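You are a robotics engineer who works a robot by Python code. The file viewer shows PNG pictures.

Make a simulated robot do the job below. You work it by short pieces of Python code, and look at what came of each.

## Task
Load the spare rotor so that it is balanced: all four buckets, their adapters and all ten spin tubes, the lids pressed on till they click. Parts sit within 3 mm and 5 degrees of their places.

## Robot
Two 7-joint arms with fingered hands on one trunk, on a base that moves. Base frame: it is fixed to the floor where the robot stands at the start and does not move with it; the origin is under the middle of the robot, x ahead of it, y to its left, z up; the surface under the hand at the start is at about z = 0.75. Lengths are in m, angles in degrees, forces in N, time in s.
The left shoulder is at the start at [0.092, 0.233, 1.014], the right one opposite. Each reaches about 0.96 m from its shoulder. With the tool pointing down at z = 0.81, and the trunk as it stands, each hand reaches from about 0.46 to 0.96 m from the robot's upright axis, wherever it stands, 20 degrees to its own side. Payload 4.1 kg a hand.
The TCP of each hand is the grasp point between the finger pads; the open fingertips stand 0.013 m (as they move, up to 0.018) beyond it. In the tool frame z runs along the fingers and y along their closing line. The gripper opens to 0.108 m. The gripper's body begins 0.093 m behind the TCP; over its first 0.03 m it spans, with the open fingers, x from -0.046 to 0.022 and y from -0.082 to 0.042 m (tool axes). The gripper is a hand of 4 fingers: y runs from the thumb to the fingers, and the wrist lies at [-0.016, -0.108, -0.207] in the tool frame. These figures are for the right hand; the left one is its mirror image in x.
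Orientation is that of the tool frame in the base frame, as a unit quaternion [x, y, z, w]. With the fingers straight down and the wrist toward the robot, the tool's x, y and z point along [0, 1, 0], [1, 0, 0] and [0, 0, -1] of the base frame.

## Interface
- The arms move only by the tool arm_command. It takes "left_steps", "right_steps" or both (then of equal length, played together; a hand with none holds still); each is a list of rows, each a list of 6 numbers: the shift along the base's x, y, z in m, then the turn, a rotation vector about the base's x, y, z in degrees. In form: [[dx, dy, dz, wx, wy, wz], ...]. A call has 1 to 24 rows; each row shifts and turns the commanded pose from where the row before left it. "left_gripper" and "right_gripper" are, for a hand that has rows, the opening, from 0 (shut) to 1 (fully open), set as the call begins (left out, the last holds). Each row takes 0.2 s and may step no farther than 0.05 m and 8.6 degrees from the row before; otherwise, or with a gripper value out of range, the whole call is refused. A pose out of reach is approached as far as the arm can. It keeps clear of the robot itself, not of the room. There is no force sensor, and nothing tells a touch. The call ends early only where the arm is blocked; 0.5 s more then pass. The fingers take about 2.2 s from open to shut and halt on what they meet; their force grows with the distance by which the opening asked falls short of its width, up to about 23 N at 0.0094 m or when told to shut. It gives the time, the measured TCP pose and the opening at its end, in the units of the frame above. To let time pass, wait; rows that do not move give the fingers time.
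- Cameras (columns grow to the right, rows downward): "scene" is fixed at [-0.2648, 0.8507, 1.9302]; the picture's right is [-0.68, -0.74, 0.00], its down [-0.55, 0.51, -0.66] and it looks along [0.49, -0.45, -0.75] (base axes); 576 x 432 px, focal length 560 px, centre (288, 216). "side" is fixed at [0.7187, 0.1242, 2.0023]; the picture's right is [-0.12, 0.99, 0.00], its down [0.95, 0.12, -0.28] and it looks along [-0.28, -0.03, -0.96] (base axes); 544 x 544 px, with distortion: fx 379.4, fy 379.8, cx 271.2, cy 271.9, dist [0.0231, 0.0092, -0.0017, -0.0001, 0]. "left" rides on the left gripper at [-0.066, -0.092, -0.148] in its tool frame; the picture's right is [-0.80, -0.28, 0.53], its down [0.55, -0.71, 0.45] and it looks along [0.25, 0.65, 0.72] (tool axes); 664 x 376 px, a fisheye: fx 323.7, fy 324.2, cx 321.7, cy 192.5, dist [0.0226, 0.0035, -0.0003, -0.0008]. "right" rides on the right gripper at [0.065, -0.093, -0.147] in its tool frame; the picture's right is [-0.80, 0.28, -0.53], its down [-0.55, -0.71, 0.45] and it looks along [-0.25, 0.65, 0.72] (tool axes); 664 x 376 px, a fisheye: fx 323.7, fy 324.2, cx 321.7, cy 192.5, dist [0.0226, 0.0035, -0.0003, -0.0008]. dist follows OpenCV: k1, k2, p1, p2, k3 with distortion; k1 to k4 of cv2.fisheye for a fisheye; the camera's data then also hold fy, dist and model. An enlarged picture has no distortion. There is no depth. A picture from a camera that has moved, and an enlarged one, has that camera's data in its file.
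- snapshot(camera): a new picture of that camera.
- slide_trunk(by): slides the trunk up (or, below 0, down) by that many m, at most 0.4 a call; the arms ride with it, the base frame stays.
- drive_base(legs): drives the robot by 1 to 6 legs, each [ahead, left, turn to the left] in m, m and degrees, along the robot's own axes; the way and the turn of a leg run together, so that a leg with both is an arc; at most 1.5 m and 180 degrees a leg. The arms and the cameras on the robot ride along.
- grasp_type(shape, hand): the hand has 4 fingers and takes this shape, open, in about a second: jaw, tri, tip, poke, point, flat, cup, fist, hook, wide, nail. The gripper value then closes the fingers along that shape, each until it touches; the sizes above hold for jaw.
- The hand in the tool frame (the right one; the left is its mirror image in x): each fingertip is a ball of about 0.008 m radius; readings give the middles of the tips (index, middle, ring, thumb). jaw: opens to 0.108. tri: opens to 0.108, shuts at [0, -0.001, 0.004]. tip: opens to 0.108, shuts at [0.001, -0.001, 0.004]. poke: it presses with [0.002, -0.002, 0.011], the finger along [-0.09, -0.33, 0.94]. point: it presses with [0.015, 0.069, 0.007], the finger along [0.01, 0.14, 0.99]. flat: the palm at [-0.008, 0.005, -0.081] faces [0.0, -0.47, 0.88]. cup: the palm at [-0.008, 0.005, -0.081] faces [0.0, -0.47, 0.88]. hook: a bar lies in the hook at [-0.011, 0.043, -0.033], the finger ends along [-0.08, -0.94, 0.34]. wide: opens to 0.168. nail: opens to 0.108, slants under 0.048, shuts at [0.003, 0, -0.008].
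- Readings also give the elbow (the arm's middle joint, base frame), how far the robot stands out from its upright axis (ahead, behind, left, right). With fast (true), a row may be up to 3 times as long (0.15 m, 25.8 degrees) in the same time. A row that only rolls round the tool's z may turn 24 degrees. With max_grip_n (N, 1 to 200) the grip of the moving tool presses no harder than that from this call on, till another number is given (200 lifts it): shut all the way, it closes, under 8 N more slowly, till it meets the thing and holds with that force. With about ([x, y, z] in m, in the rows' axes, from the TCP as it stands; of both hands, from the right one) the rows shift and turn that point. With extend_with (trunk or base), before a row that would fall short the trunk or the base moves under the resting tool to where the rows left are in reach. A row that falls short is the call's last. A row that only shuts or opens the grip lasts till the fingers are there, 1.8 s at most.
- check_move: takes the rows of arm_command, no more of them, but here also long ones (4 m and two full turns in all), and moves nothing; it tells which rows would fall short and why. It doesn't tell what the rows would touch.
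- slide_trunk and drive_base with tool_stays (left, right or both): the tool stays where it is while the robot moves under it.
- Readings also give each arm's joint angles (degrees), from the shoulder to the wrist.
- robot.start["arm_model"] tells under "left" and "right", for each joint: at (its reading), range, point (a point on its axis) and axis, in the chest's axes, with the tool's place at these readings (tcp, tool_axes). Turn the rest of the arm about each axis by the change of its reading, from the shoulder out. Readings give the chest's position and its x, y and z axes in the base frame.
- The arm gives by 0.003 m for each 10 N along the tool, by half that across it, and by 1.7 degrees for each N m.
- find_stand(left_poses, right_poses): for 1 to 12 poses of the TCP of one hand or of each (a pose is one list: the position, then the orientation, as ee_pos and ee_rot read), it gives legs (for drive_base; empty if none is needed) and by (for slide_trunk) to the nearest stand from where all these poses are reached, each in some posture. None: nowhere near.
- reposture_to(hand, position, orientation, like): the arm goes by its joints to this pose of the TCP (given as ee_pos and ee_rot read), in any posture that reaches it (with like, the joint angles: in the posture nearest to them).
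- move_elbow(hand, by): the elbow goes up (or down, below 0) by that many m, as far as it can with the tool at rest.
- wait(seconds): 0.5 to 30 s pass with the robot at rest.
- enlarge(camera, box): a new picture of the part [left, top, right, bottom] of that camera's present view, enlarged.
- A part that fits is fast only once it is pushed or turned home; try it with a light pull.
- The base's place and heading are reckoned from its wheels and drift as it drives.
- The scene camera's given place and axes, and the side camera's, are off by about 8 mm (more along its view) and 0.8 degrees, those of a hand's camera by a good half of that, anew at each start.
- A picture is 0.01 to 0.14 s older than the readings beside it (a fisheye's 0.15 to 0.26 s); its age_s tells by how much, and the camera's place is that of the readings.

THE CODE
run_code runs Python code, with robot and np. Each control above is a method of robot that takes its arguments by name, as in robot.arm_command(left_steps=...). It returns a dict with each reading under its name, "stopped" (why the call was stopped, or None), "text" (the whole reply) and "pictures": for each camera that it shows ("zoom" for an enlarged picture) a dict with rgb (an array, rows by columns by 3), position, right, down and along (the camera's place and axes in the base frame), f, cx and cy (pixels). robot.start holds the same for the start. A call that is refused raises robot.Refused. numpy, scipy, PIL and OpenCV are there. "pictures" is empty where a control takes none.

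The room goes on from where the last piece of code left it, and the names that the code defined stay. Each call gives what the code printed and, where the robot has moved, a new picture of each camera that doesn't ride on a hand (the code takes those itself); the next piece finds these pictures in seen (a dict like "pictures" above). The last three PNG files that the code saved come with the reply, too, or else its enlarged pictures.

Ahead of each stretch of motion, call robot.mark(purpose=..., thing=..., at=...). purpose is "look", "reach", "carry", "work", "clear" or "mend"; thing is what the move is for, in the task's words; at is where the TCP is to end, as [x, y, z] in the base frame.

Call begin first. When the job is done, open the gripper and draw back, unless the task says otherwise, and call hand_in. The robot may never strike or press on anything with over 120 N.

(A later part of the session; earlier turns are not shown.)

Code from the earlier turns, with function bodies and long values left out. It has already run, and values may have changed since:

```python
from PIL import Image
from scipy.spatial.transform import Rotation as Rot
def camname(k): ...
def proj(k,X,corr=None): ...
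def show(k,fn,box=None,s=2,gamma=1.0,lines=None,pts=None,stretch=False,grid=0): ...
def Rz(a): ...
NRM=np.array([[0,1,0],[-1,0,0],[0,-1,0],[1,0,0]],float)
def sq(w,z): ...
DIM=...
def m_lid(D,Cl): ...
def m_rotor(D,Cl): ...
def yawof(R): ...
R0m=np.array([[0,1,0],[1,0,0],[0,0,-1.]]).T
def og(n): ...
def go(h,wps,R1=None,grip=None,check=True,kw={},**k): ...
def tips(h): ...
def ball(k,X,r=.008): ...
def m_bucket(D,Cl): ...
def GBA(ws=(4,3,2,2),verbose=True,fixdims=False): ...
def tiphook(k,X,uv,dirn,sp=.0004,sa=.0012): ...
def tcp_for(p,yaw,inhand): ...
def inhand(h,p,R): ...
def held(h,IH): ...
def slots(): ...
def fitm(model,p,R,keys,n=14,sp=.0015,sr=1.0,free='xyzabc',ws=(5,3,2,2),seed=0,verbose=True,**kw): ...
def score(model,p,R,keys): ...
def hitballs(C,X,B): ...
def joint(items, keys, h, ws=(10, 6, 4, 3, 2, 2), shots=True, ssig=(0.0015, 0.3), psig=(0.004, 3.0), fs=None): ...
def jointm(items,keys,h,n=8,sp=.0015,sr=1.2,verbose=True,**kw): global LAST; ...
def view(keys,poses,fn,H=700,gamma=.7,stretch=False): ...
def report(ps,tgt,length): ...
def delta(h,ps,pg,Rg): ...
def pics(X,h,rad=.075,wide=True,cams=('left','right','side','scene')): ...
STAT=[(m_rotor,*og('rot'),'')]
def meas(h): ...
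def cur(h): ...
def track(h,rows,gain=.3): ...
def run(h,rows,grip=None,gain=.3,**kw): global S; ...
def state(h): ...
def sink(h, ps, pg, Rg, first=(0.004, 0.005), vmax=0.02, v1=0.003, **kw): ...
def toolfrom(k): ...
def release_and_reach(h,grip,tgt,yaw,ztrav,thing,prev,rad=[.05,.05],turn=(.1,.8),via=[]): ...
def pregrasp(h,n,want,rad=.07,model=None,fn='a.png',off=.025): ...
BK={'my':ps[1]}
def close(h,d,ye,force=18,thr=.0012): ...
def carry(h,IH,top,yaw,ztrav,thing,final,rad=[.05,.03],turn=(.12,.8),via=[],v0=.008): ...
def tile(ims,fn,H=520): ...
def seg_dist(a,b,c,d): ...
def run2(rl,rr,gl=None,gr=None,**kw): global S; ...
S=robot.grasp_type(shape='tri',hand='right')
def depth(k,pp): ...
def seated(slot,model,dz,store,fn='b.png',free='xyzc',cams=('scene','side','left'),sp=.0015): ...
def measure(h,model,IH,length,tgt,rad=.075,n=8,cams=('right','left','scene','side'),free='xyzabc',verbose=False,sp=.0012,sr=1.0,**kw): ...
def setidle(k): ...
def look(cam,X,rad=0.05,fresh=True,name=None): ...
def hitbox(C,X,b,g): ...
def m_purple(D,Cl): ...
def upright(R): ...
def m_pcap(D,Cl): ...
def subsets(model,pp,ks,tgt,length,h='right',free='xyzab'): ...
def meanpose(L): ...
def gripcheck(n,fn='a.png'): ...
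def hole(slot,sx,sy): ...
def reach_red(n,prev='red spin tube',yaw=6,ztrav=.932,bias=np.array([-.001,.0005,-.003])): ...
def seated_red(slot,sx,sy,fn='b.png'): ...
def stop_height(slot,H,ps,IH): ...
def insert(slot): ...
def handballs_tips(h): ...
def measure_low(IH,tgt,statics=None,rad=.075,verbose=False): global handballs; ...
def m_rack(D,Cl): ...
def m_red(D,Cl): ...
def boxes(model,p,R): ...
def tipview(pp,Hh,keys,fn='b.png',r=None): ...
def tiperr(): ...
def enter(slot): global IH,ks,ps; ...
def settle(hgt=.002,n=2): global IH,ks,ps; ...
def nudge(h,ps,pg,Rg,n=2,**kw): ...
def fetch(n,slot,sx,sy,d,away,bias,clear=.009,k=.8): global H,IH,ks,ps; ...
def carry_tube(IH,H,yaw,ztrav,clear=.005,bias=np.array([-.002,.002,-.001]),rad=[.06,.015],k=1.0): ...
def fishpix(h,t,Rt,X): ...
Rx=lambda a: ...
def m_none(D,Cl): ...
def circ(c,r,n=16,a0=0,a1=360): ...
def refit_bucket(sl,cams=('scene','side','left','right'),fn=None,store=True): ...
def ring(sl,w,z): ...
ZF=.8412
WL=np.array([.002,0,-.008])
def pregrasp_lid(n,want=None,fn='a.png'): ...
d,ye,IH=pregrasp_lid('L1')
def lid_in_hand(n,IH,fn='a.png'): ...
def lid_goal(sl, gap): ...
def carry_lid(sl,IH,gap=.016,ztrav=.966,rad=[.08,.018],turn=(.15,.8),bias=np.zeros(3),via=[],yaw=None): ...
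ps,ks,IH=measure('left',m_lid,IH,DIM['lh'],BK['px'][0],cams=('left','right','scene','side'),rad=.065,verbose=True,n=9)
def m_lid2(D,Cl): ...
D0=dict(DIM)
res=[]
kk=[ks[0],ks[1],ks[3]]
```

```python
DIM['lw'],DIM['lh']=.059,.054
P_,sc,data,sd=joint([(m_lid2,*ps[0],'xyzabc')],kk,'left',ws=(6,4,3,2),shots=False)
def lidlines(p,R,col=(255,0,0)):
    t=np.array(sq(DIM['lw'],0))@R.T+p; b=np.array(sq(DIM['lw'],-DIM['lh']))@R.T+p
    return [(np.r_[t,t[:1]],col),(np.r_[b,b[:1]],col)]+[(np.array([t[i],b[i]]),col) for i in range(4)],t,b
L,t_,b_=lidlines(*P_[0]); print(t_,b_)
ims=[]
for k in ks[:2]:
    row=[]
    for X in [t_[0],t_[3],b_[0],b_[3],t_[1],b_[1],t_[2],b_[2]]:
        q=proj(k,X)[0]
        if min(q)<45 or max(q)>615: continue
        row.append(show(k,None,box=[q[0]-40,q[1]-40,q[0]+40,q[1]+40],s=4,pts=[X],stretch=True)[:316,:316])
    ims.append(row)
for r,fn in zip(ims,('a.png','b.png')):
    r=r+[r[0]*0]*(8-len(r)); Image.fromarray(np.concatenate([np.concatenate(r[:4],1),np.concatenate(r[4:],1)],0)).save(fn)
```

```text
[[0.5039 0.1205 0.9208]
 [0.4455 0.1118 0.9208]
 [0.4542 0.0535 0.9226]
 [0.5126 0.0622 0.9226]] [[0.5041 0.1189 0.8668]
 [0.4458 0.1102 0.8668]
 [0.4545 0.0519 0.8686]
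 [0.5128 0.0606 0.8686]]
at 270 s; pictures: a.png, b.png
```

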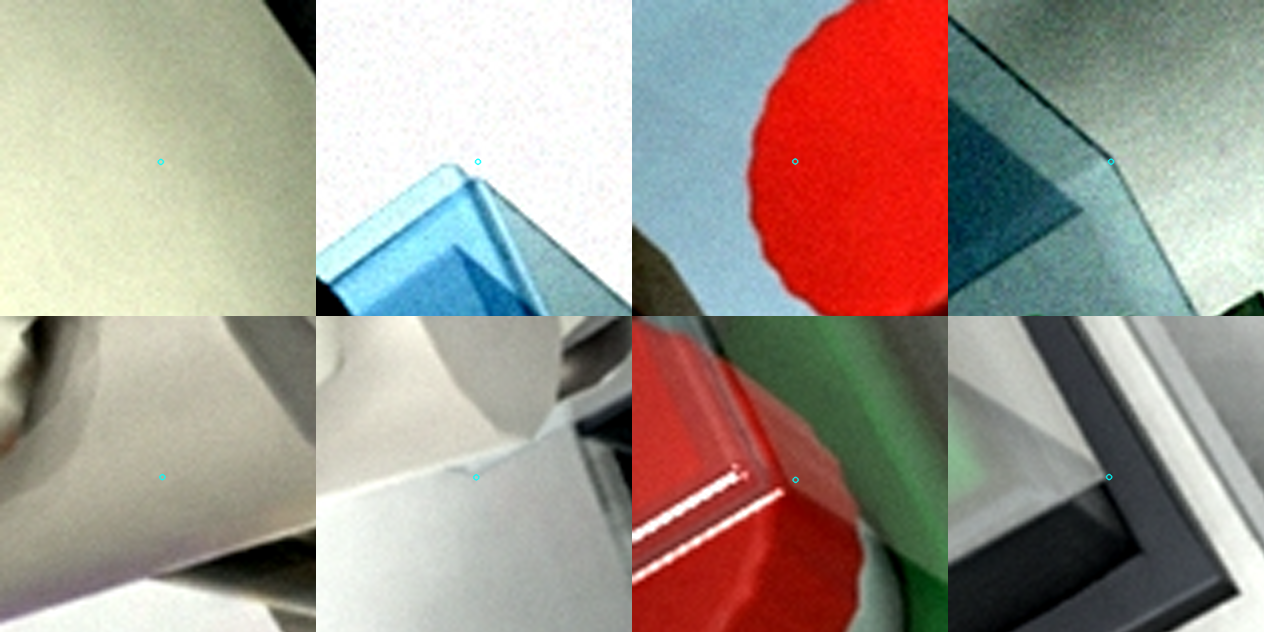

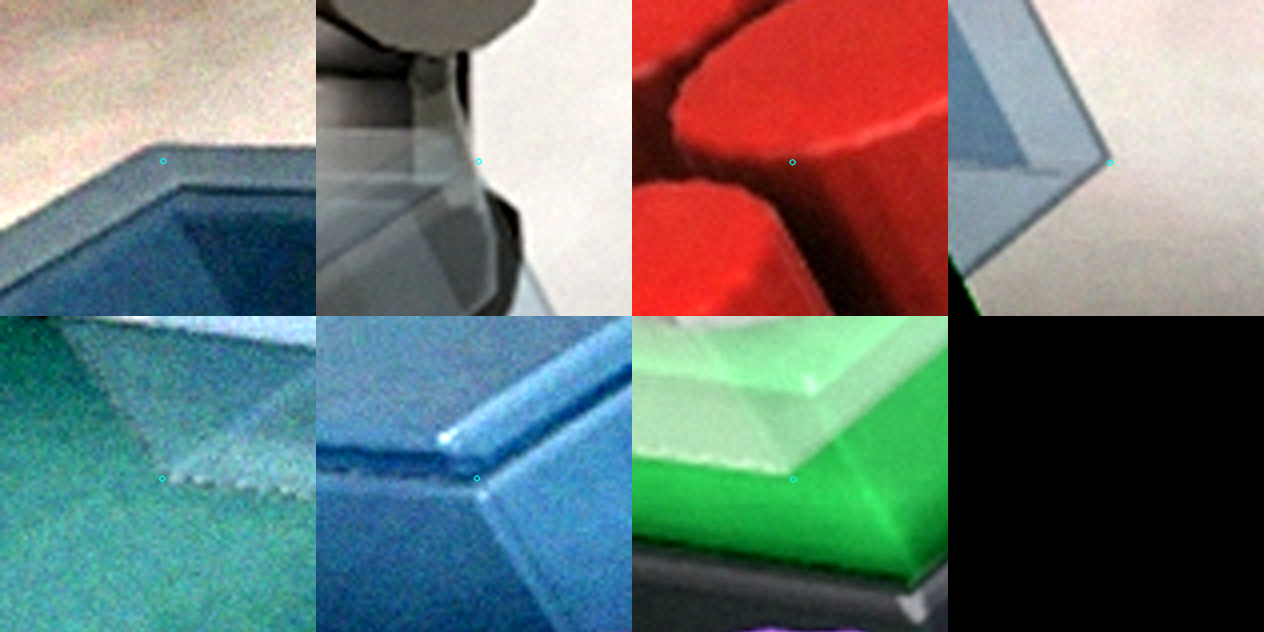

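```python
def m_lid2(D,Cl):
    w,h=D['lw'],D['lh']; t,b=sq(D['lp'],0),sq(w,-h); v=sq(w,-.003); E=[]
    vis=[NRM[i]@(Cl-t[i])>0.02*np.linalg.norm(Cl-t[i]) for i in range(4)]
    for i in range(4):
        j=(i+1)%4; s=NRM[i]@(Cl-t[i])/(Cl[2]+1e-9)
        if s<-.45: E.append((t[i],t[j]))
        elif vis[i]: E.append((b[i],b[j]))
        elif s>-.2: E.append((v[i],v[j]))
        if vis[i] or vis[i-1]: E.append((v[i],b[i]))
    return E
pb=P_[0][0]-P_[0][1][:,2]*.054; Rb=P_[0][1]; res=[]
for lw in(.0587,.059,.0593):
  for lp in(.056,.057,.058):
    for lh in(.0545,.055,.0555,.056):
        DIM['lw'],DIM['lh'],DIM['lp']=lw,lh,lp
        Q,sc,data,sd=joint([(m_lid2,pb+Rb[:,2]*lh,Rb,'xyzabc')],kk,'left',ws=(3,2,2),shots=False)
        res.append((sum(s[2] for s in sc)/sum(s[3] for s in sc),lw,lp,lh,Q[0]))
for r in sorted(res,key=lambda r:-r[0])[:6]: print(round(r[0],3),r[1:4],r[4][0],Rot.from_matrix(r[4][1]).as_euler('xyz',degrees=True).round(2))
r=max(res,key=lambda r:r[0]); DIM['lw'],DIM['lp'],DIM['lh']=r[1:4]
ps=jointm([(m_lid2,*r[4],'xyzabc')]+STAT,[k for k in ks if camname(k)!='scene'],'left',n=4,verbose=False,sp=.0005,sr=.4); report(ps[0],BK['px'][0],DIM['lh'])
view(ks[:2],ps,'a.png',900,gamma=1.)
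```

```text
0.722 (0.0593, 0.058, 0.0555) [0.4793 0.0876 0.9232] [-2.19  0.18  8.4 ]
0.722 (0.059, 0.057, 0.056) [0.4793 0.0875 0.9236] [-2.27  0.31  8.41]
0.721 (0.059, 0.058, 0.0555) [0.4792 0.0874 0.9232] [-2.19  0.21  8.43]
0.713 (0.059, 0.058, 0.056) [0.4793 0.0875 0.9234] [-2.27  0.27  8.4 ]
0.712 (0.0593, 0.057, 0.056) [0.4794 0.0877 0.9236] [-2.23  0.33  8.41]
0.695 (0.0593, 0.058, 0.056) [0.4793 0.0877 0.9234] [-2.22  0.2   8.41]
top-target [-0.5  0.  66.7] bottom-target [-0.3 -2.2 11.3] rpy [-2.26  0.15  8.38]
at 270 s; pictures: a.png
```

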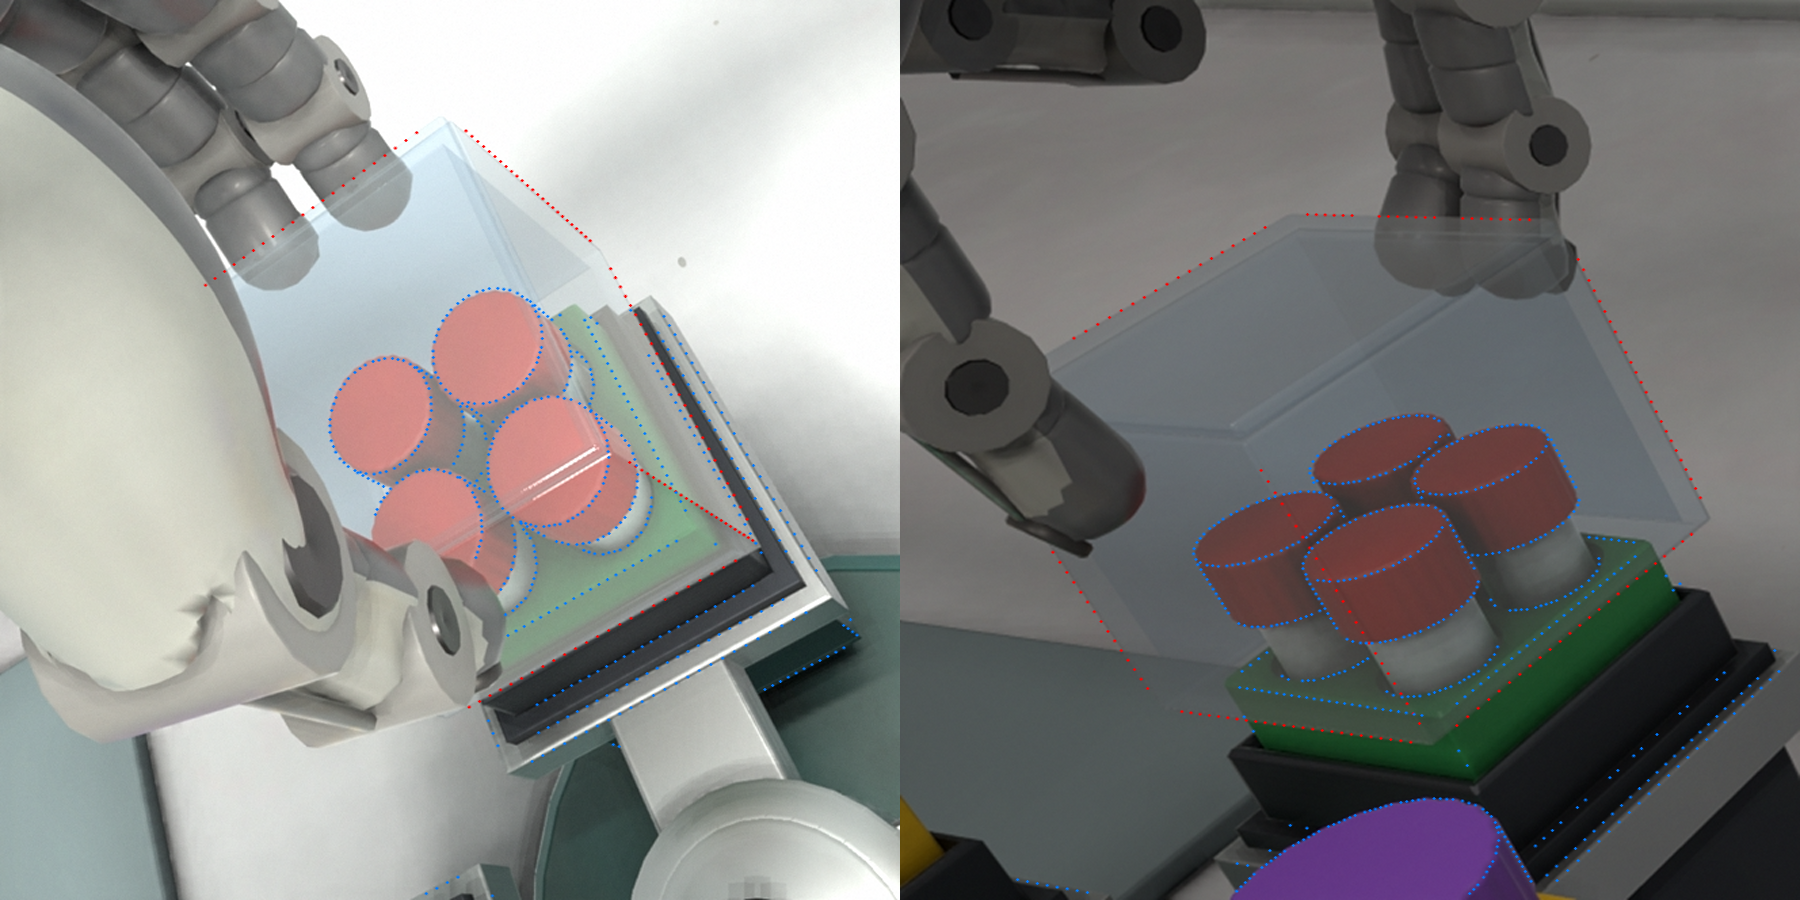

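```python
def lid_measure(sl,n=6,cams=('left','right','side','scene'),fn='a.png',sp=.0008,sr=.6):
    global ps,ks,IH
    ps,ks,IH=measure('left',m_lid2,IH,DIM['lh'],np.r_[BK[sl][0][:2],ZF],cams=cams,rad=.065,n=n,sp=sp,sr=sr)
    print('  yaw err %.2f'%((yawof(ps[0][1])-yawof(BK[sl][1])+45)%90-45),'open',S['left_opening'])
    if fn: view([k for k in ks[:len(cams)]],ps,fn,gamma=.9)
    view(ks[:2],ps,'b.png',900,gamma=1.)
t,Rt=toolfrom(ks[0]); IH=(Rt.T@(ps[0][0]-t),Rt.T@ps[0][1])
nudge('left',ps[0],lid_goal('px',.002),Rz(yawof(BK['px'][1]))); state('left')
lid_measure('px')
```

```text
asked [ 0.5  0.2 -9.7] [2.26 0.21 1.2 ]
t 271.5 left [0.4832 0.0878 0.9095] err [0.9 0.2 1. ] rpy [ 2.31 -0.61  9.89] open 0.0507 q [99, 51, -74, 97, -110, 87, -104] elbow [0.2636, 0.3913, 1.128]
top-target [ 0.5  0.6 74.1] bottom-target [ 0.6  0.6 18.6] rpy [-0.06 -0.12  9.72]
  in hand [ 0.5 -1.2 -6.1] true-cmd [-1.   0.6  0.4]
  yaw err 0.14 open 0.0507
at 271 s; pictures: scene, side, a.png, b.png
```

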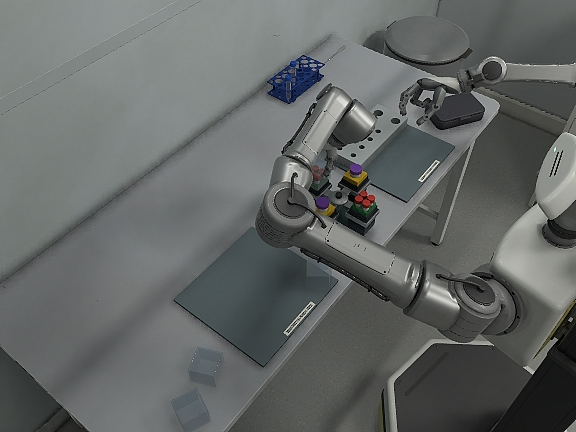

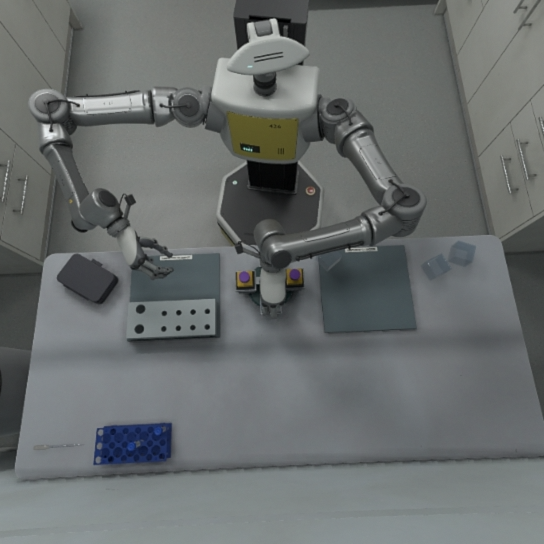

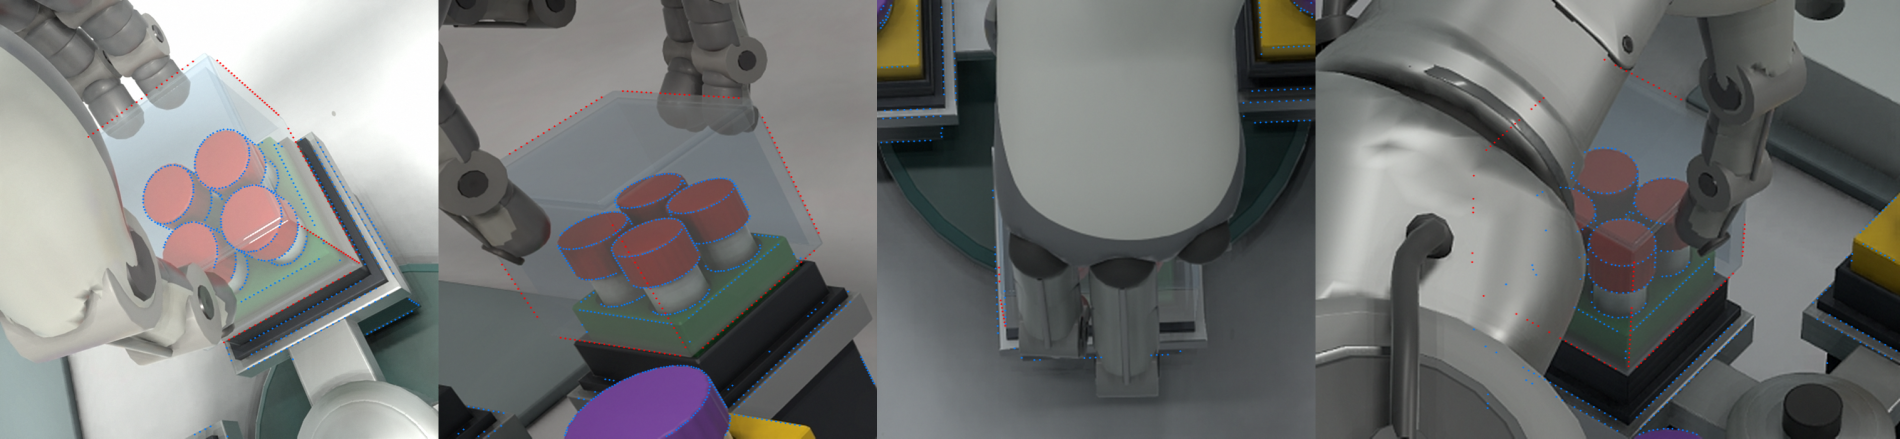

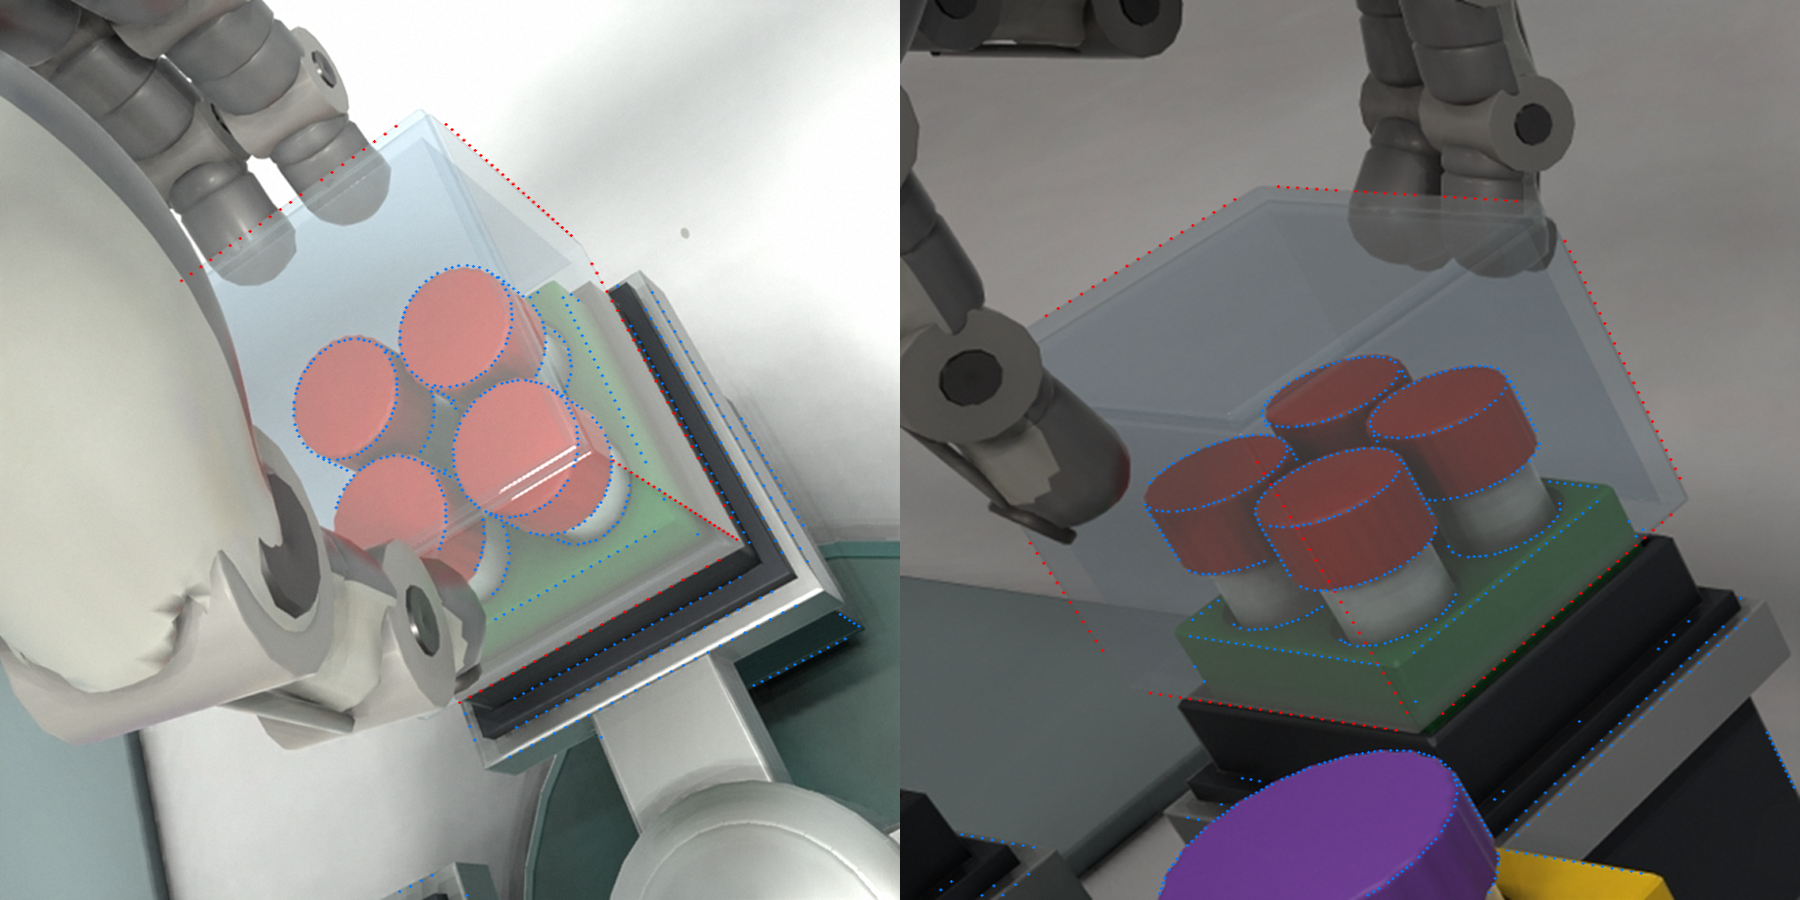

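```python
robot.mark(purpose='work',thing='lid',at=[*map(float,cur('left')[0]-[0,0,.0186])])
d,w=delta('left',ps[0],lid_goal('px',ZF-.856),Rz(yawof(BK['px'][1]))); print(d,w)
rows=[[float(.8*d[0]),float(.8*d[1]),-.002,0,0,0]]+[[0,0,float((d[2]+.002)*f),0,0,0] for f in(.2,.25,.25,.2,.09,.01)]
run('left',rows,gain=0); state('left'); print(S['left_fingertips'])
lid_measure('px',sp=.0015)
```

```text
[-0.0005 -0.0006 -0.0186] [ 0.0347  0.1248 -0.1358]
t 273.4 left [0.4828 0.0869 0.8913] err [ 0.7 -0.2  1.1] rpy [ 2.31 -0.61  9.89] open 0.0508 q [97, 50, -75, 98, -112, 86, -102] elbow [0.2631, 0.3929, 1.1202]
[[-0.0098, 0.0327, 0.0049], [0.0084, 0.0335, 0.0032], [0.0266, -0.0034, -0.0711], [0.0044, -0.0364, 0.0035]]
top-target [-0.1  0.2 57.1] bottom-target [0.1 0.3 1.6] rpy [ 0.06 -0.25  9.46]
  in hand [ 0.3 -1.4 -6.5] true-cmd [-1.1  1.   1.6]
  yaw err -0.13 open 0.0508
at 273 s; pictures: scene, side, a.png, b.png
```

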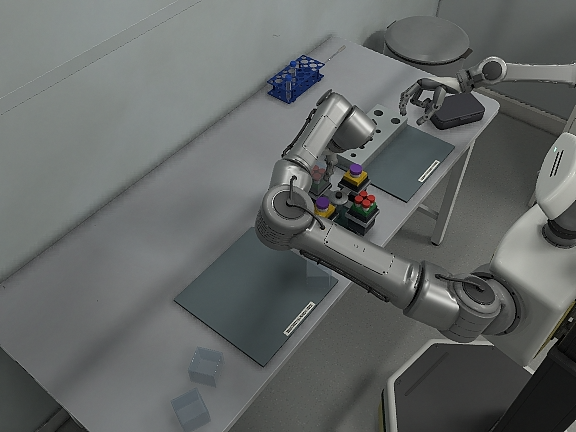

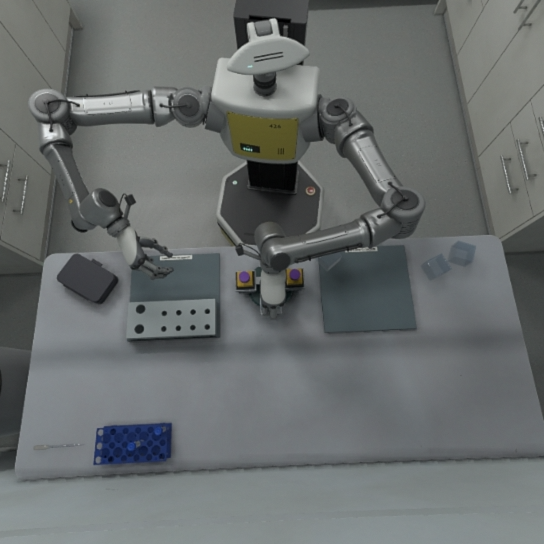

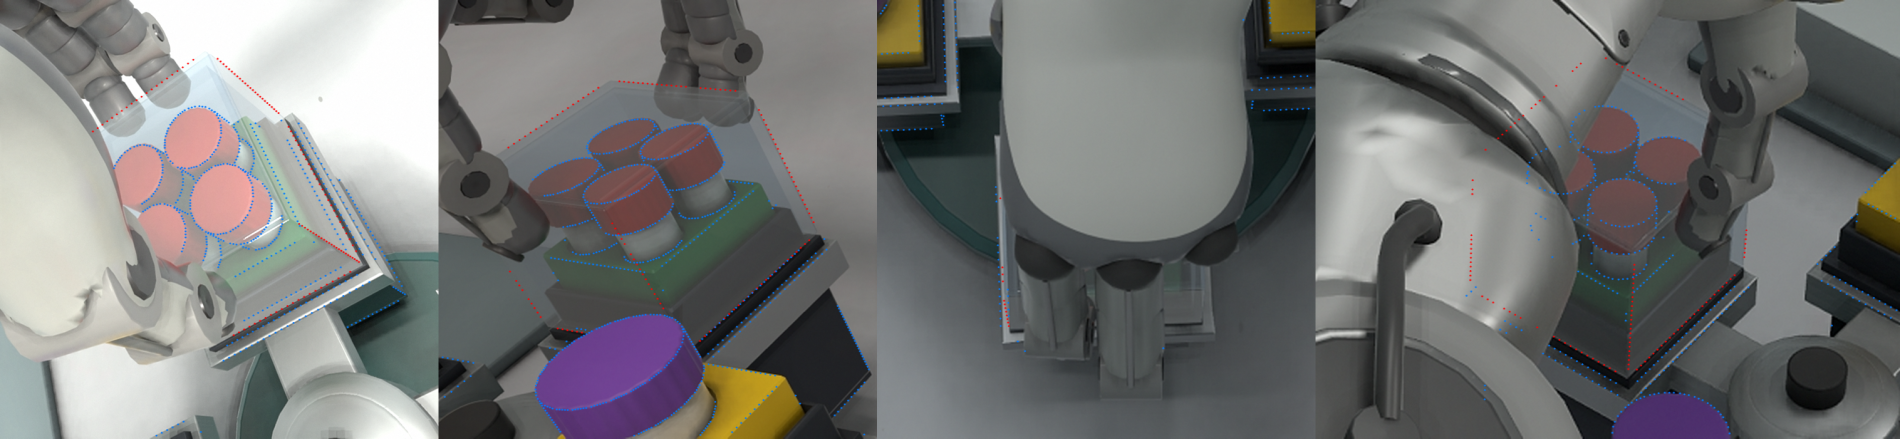

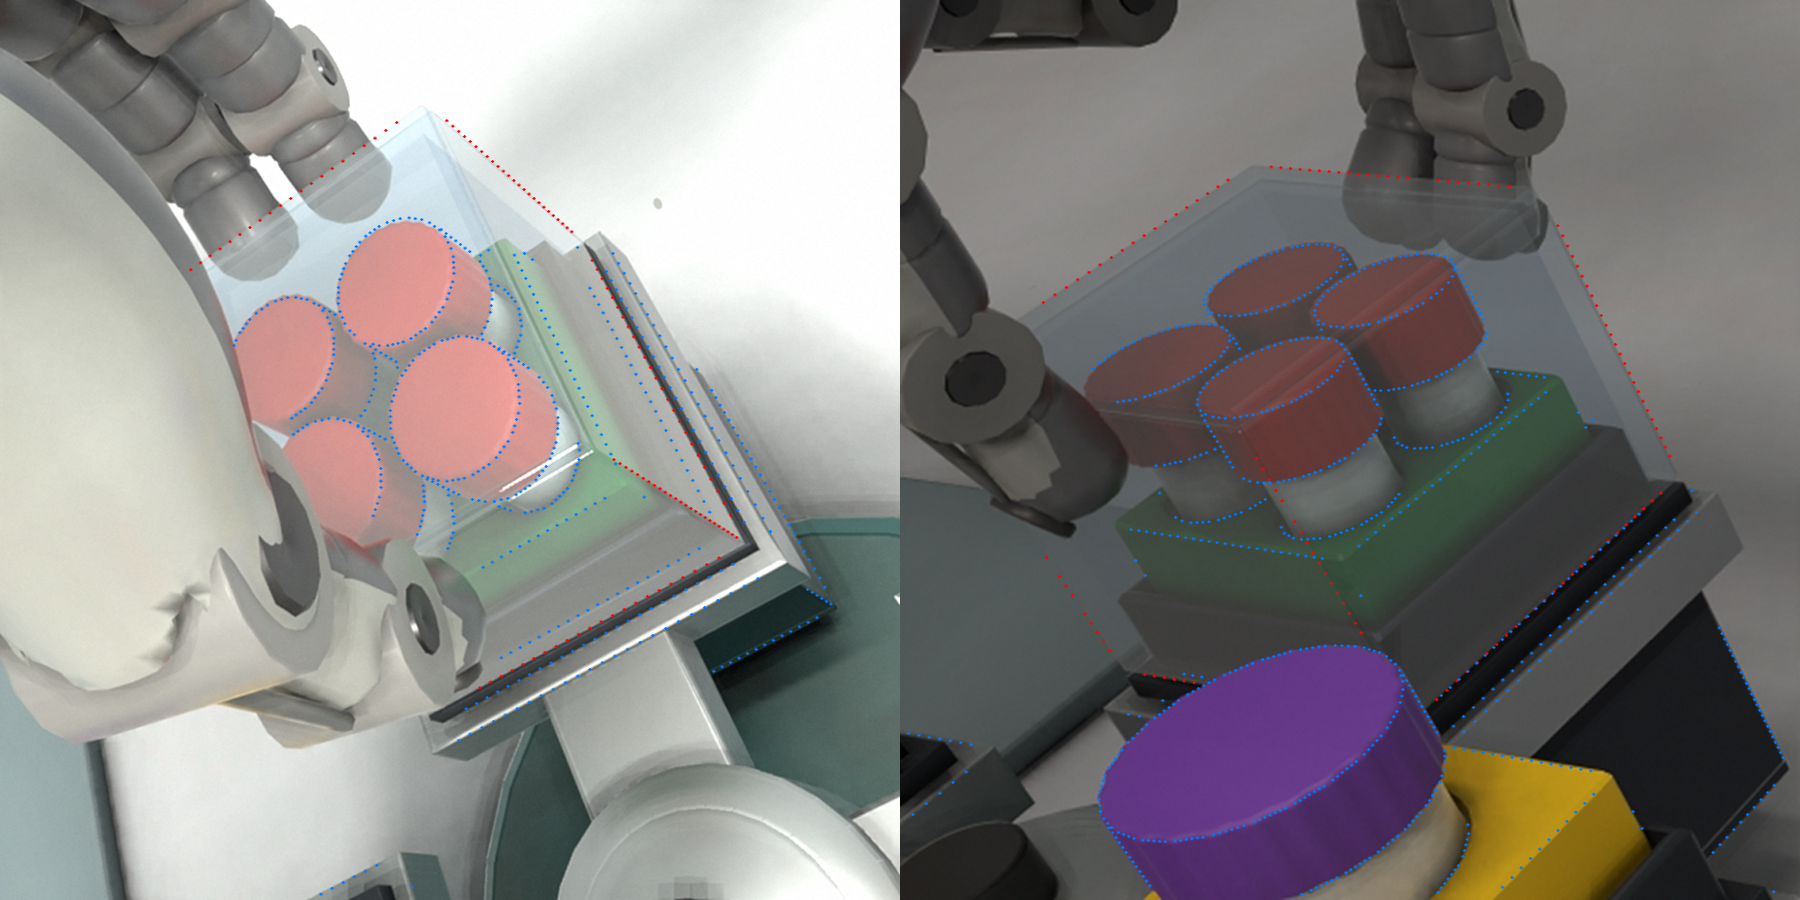

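```python
run('left',[[0,0,-.002,0,0,0],[0,0,-.002,0,0,0],[0,0,-.002,0,0,0],[0,0,-.0009,0,0,0],[0,0,-.0001,0,0,0]],gain=0); state('left'); print(S['left_fingertips'])
lid_measure('px',sp=.0015)
```

```text
!! reading minus command [ 0.2 -0.4  6.4] [-0.1 -0.2  0.1]
t 274.9 left [0.4823 0.0867 0.8896] err [ 0.2 -0.4  6.4] rpy [ 2.22 -0.68  9.89] open 0.0508 q [97, 50, -75, 98, -112, 86, -102] elbow [0.2639, 0.3933, 1.1166]
[[-0.0101, 0.0329, 0.0047], [0.0084, 0.0335, 0.0032], [0.0266, -0.0034, -0.0711], [0.0044, -0.0364, 0.0035]]
top-target [-0.1 -0.3 56.1] bottom-target [-0.2  0.2  0.6] rpy [ 0.49 -0.02  9.48]
  in hand [ 0.2 -1.2 -7.1] true-cmd [-1.3  0.4  7. ]
  yaw err -0.11 open 0.0508
at 275 s; pictures: scene, side, a.png, b.png
```

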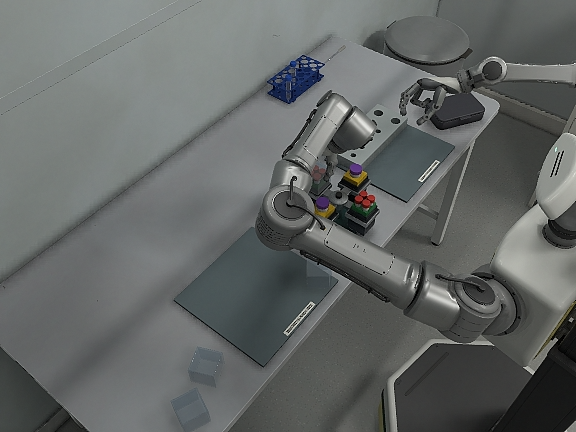

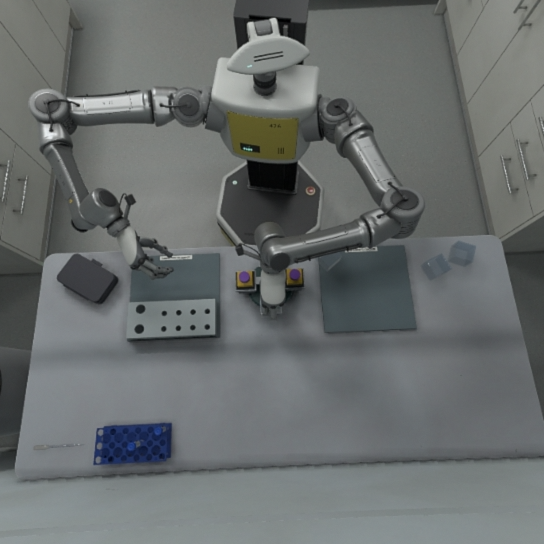

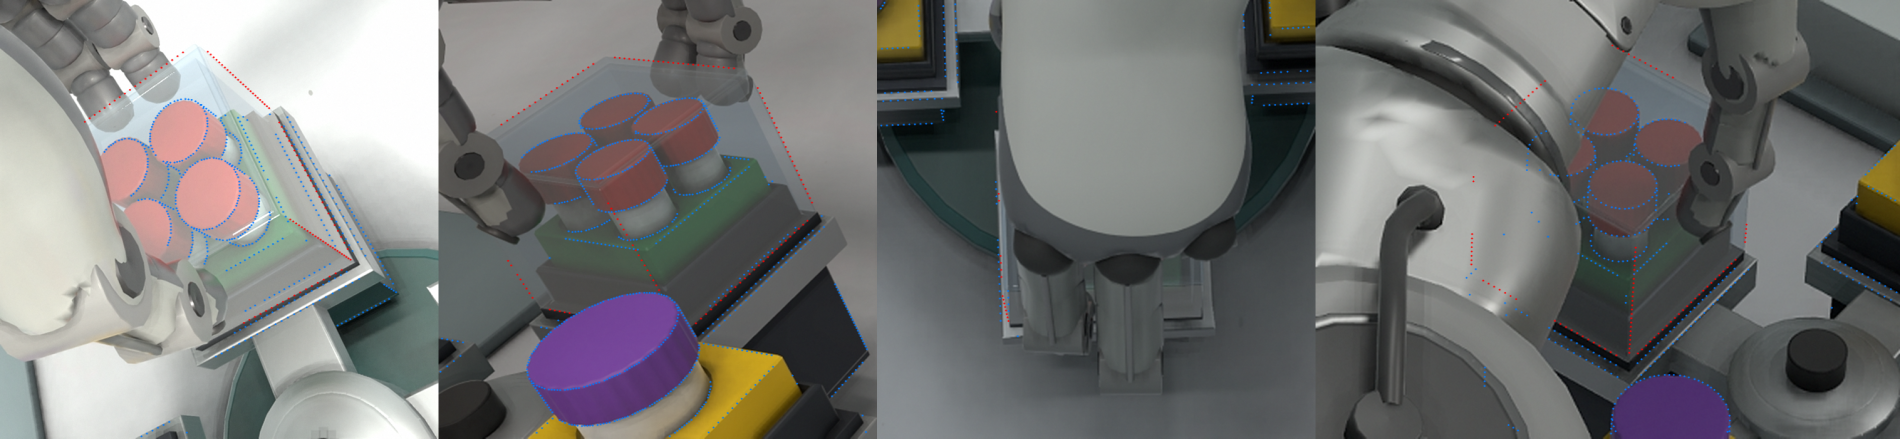

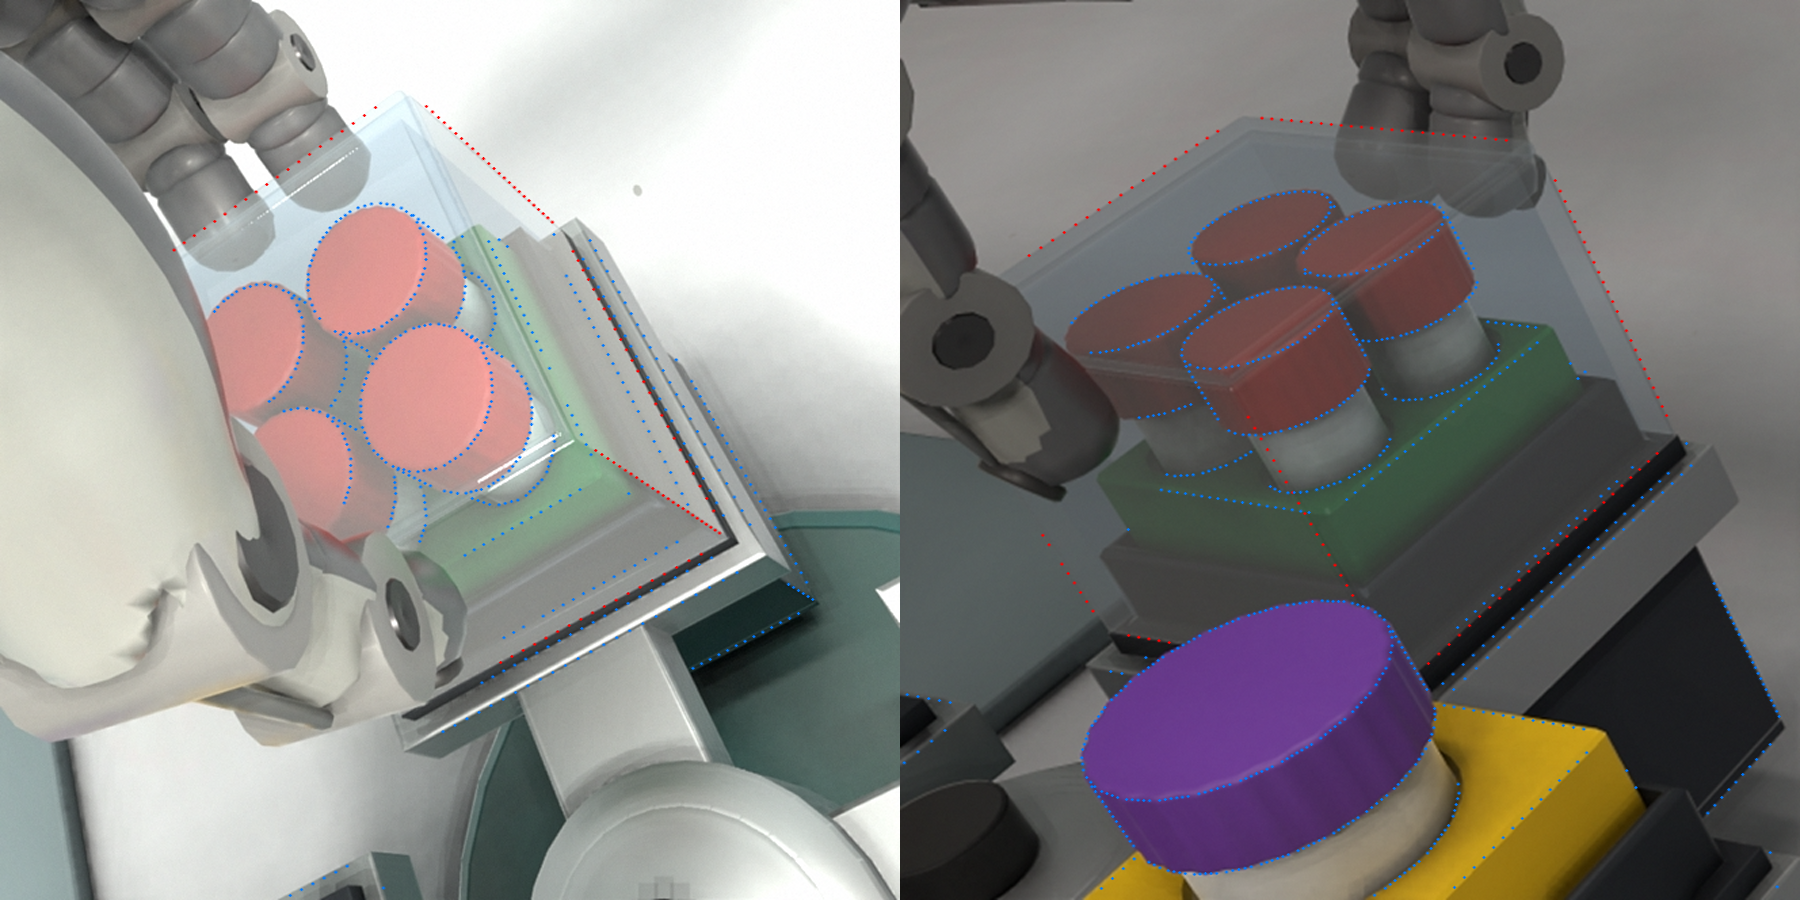

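```python
def seam(sl,cams=('right','left','scene'),fn='a.png',rad=.016):
    p,R=BK[sl]; ims=[]; kk=[]
    for c in cams:
        cor={'right':[(1,-1),(-1,-1)],'left':[(-1,-1)],'scene':[(-1,1),(-1,-1)],'side':[(1,1)]}[c]
        for sx,sy in cor[:1] if c!='right' or sl=='px' else cor[1:]:
            X=np.r_[p[:2],ZF]+R@np.array([sx*.027,sy*.027,0]); k=look(c,X,rad); kk.append(k)
            ims.append(show(k,None,s=1,gamma=.7,stretch=True))
    tile(ims,fn,620); return kk
kseam=seam('px')
```

```text
Traceback (most recent call last):
  File "code125", line 9, in <module>
    kseam=seam('px')
  File "code125", line 7, in seam
    ims.append(show(k,None,s=1,gamma=.7,stretch=True))
               ~~~~^^^^^^^^^^^^^^^^^^^^^^^^^^^^^^^^^^
  File "code11", line 3, in show
    im=np.asarray(Z[k]['rgb']).astype(np.float32)
                  ~^^^
KeyError: None
at 275 s; pictures: 1009_zoom.png, 1011_zoom.png
```

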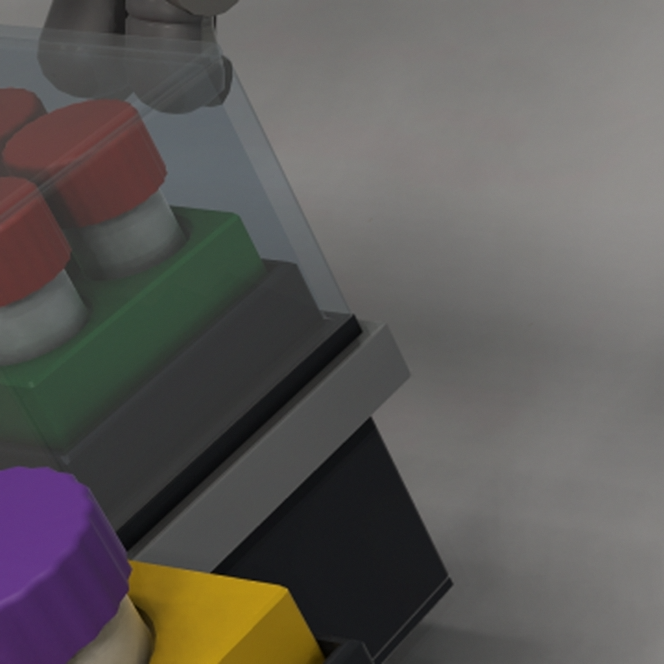

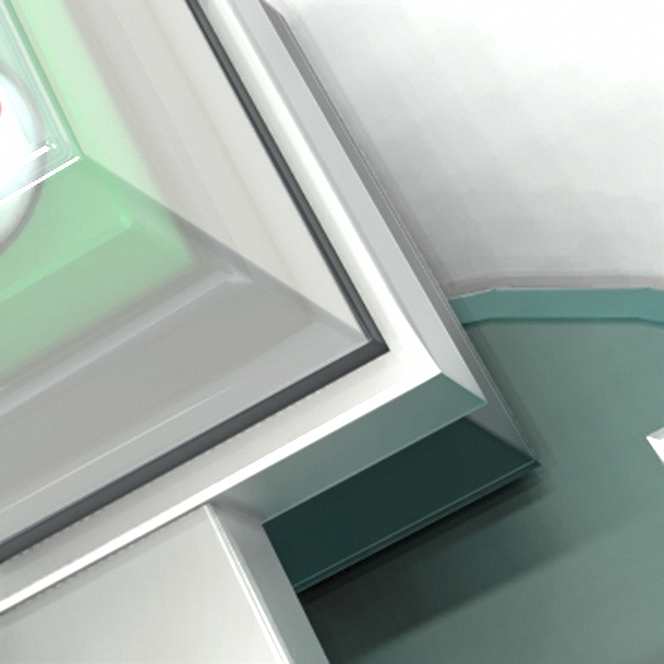

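```python
robot.mark(purpose='work',thing='lid',at=[*map(float,cur('left')[0]+[0,0,.0105])])
run('left',[[0,0,z,0,0,0] for z in(.003,.004,.0025,.0009,.0001)],gain=0); state('left')
def pull_check(sl,fn='a.png'):
    global ps,ks
    ph,Rh=held('left',IH); ks=pics(ph-[0,0,.04],'left',.07,cams=('left','right','scene'))
    grp=[s for s in STAT if s[0] is not m_rotor and np.linalg.norm(s[1][:2]-BK[sl][0][:2])<.03]
    rest=[s for s in STAT if not any(s is g for g in grp)]
    jointm([(m_none,ph,Rh,'')]+rest,[k for k in ks if camname(k) in('left','right')],'left',n=2,verbose=False)
    t,Rt=toolfrom(ks[0]); pl=t+Rt@IH[0]; up=pl[2]-DIM['lh']-ZF
    out=[]
    for z0 in(0,max(up,0)):
        its=[(m_lid2,pl,Rt@IH[1],'xyzabc')]+[(g[0],g[1]+[0,0,z0],g[2],'xyz') for g in grp]+rest
        Q,sc,data,sd=joint(its,ks,'left',ws=(6,4,3,2,2),shots=False); out.append((sum(s[2] for s in sc)/sum(s[3] for s in sc),Q,data))
    sc,ps,data=max(out,key=lambda o:o[0]); globals()['LAST']=data
    print('scores',[round(o[0],3) for o in out],'lid edge over the flange at rest: %.1f mm'%((ps[0][0][2]-DIM['lh']-ZF)*1000),'rpy',Rot.from_matrix(ps[0][1]).as_euler('xyz',degrees=True).round(2))
    for g,q in zip(grp,ps[1:]): print('  ',g[0].__name__,((q[0]-g[1])*1000).round(1))
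    tile([show(k,None,s=1,gamma=g) for k,g in zip(ks[:3],(1.2,.7,.7))],fn,630)
pull_check('px')
```

```text
t 276.4 left [0.4831 0.0894 0.8925] err [ 1.   2.3 -1.2] rpy [ 2.31 -0.61  9.89] open 0.0504 q [98, 50, -75, 98, -112, 86, -102] elbow [0.2619, 0.3917, 1.122]
scores [0.644, 0.643] lid edge over the flange at rest: 2.5 mm rpy [ 0.55 -0.1   9.36]
   m_bucket [-0.   1.1  0.7]
   m_green [-0.4  0.4  2.3]
   m_cap [-0.8  0.9  1.9]
   m_cap [0.2 0.6 1.9]
   m_cap [-0.2  0.6  1.9]
   m_cap [-0.1  0.5  1.6]
at 276 s; pictures: scene, side, a.png
```

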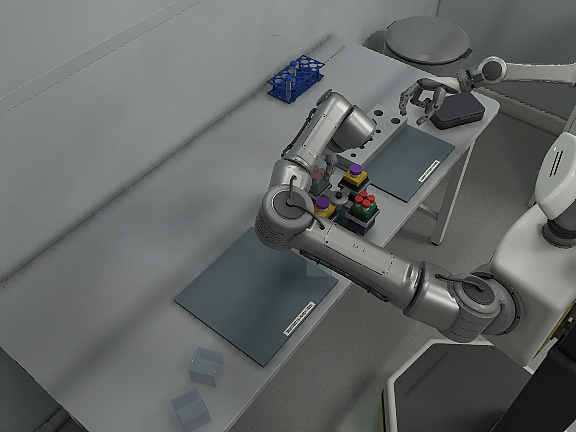

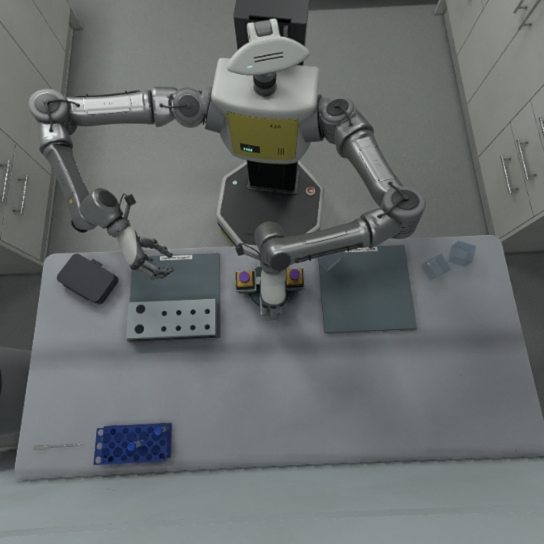

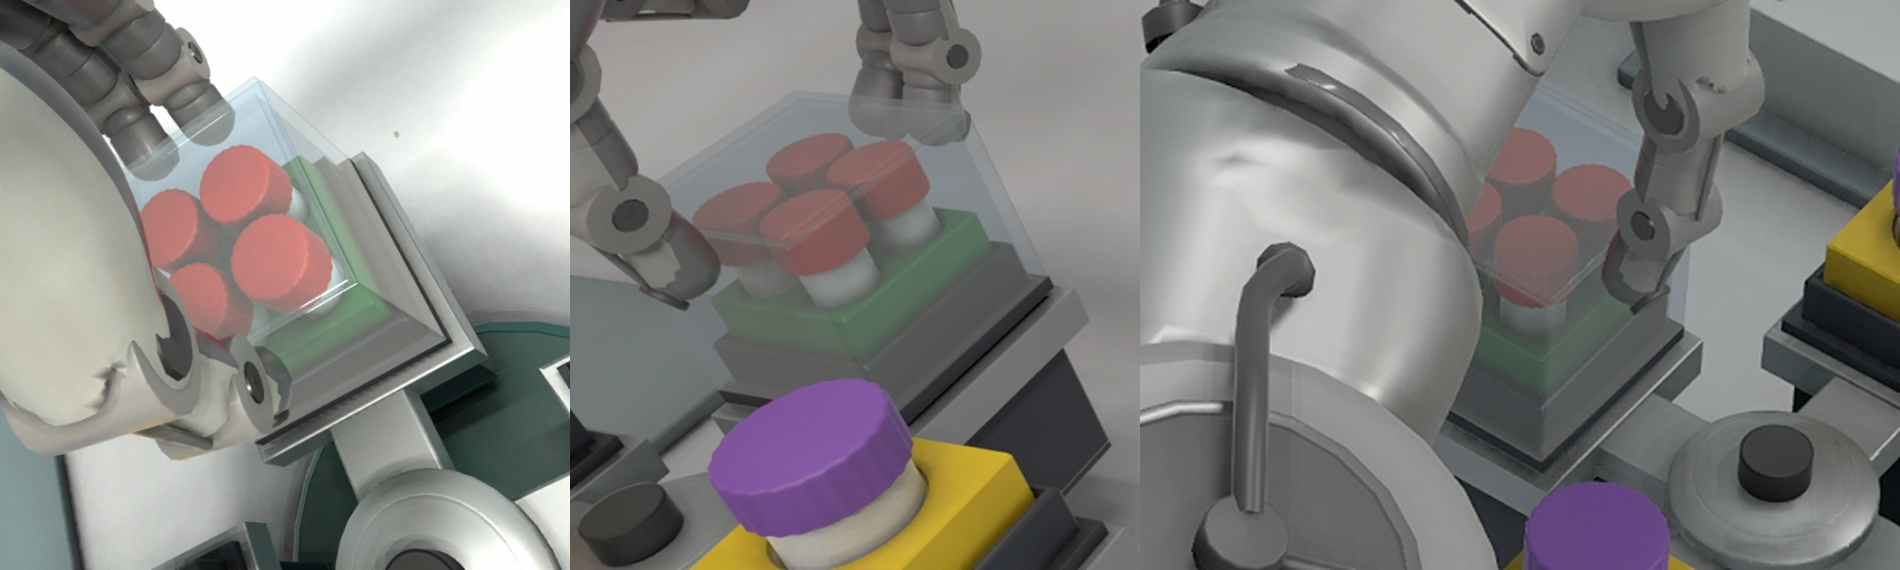

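```python
def seam(sl,spots,fn='a.png',rad=.02):
    p,R=BK[sl]; ims=[]
    for c,sx,sy in spots:
        X=np.r_[p[:2],ZF]+R@np.array([sx*.027,sy*.027,0]); k=look(c,X,rad if c!='scene' else .03)
        if not k: continue
        q=proj(k,X)[0]; r=min(abs(proj(k,X+[0,0,.022])[0]-q).max(),200); r=max(r,70)
        ims.append(show(k,None,box=[q[0]-r,q[1]-r,q[0]+r,q[1]+r],s=3,gamma=.7,stretch=True))
    tile(ims,fn,620)
seam('px',[('right',1,-1),('left',-1,-1),('scene',-1,1)])
```

```text
at 276 s; pictures: a.png
```

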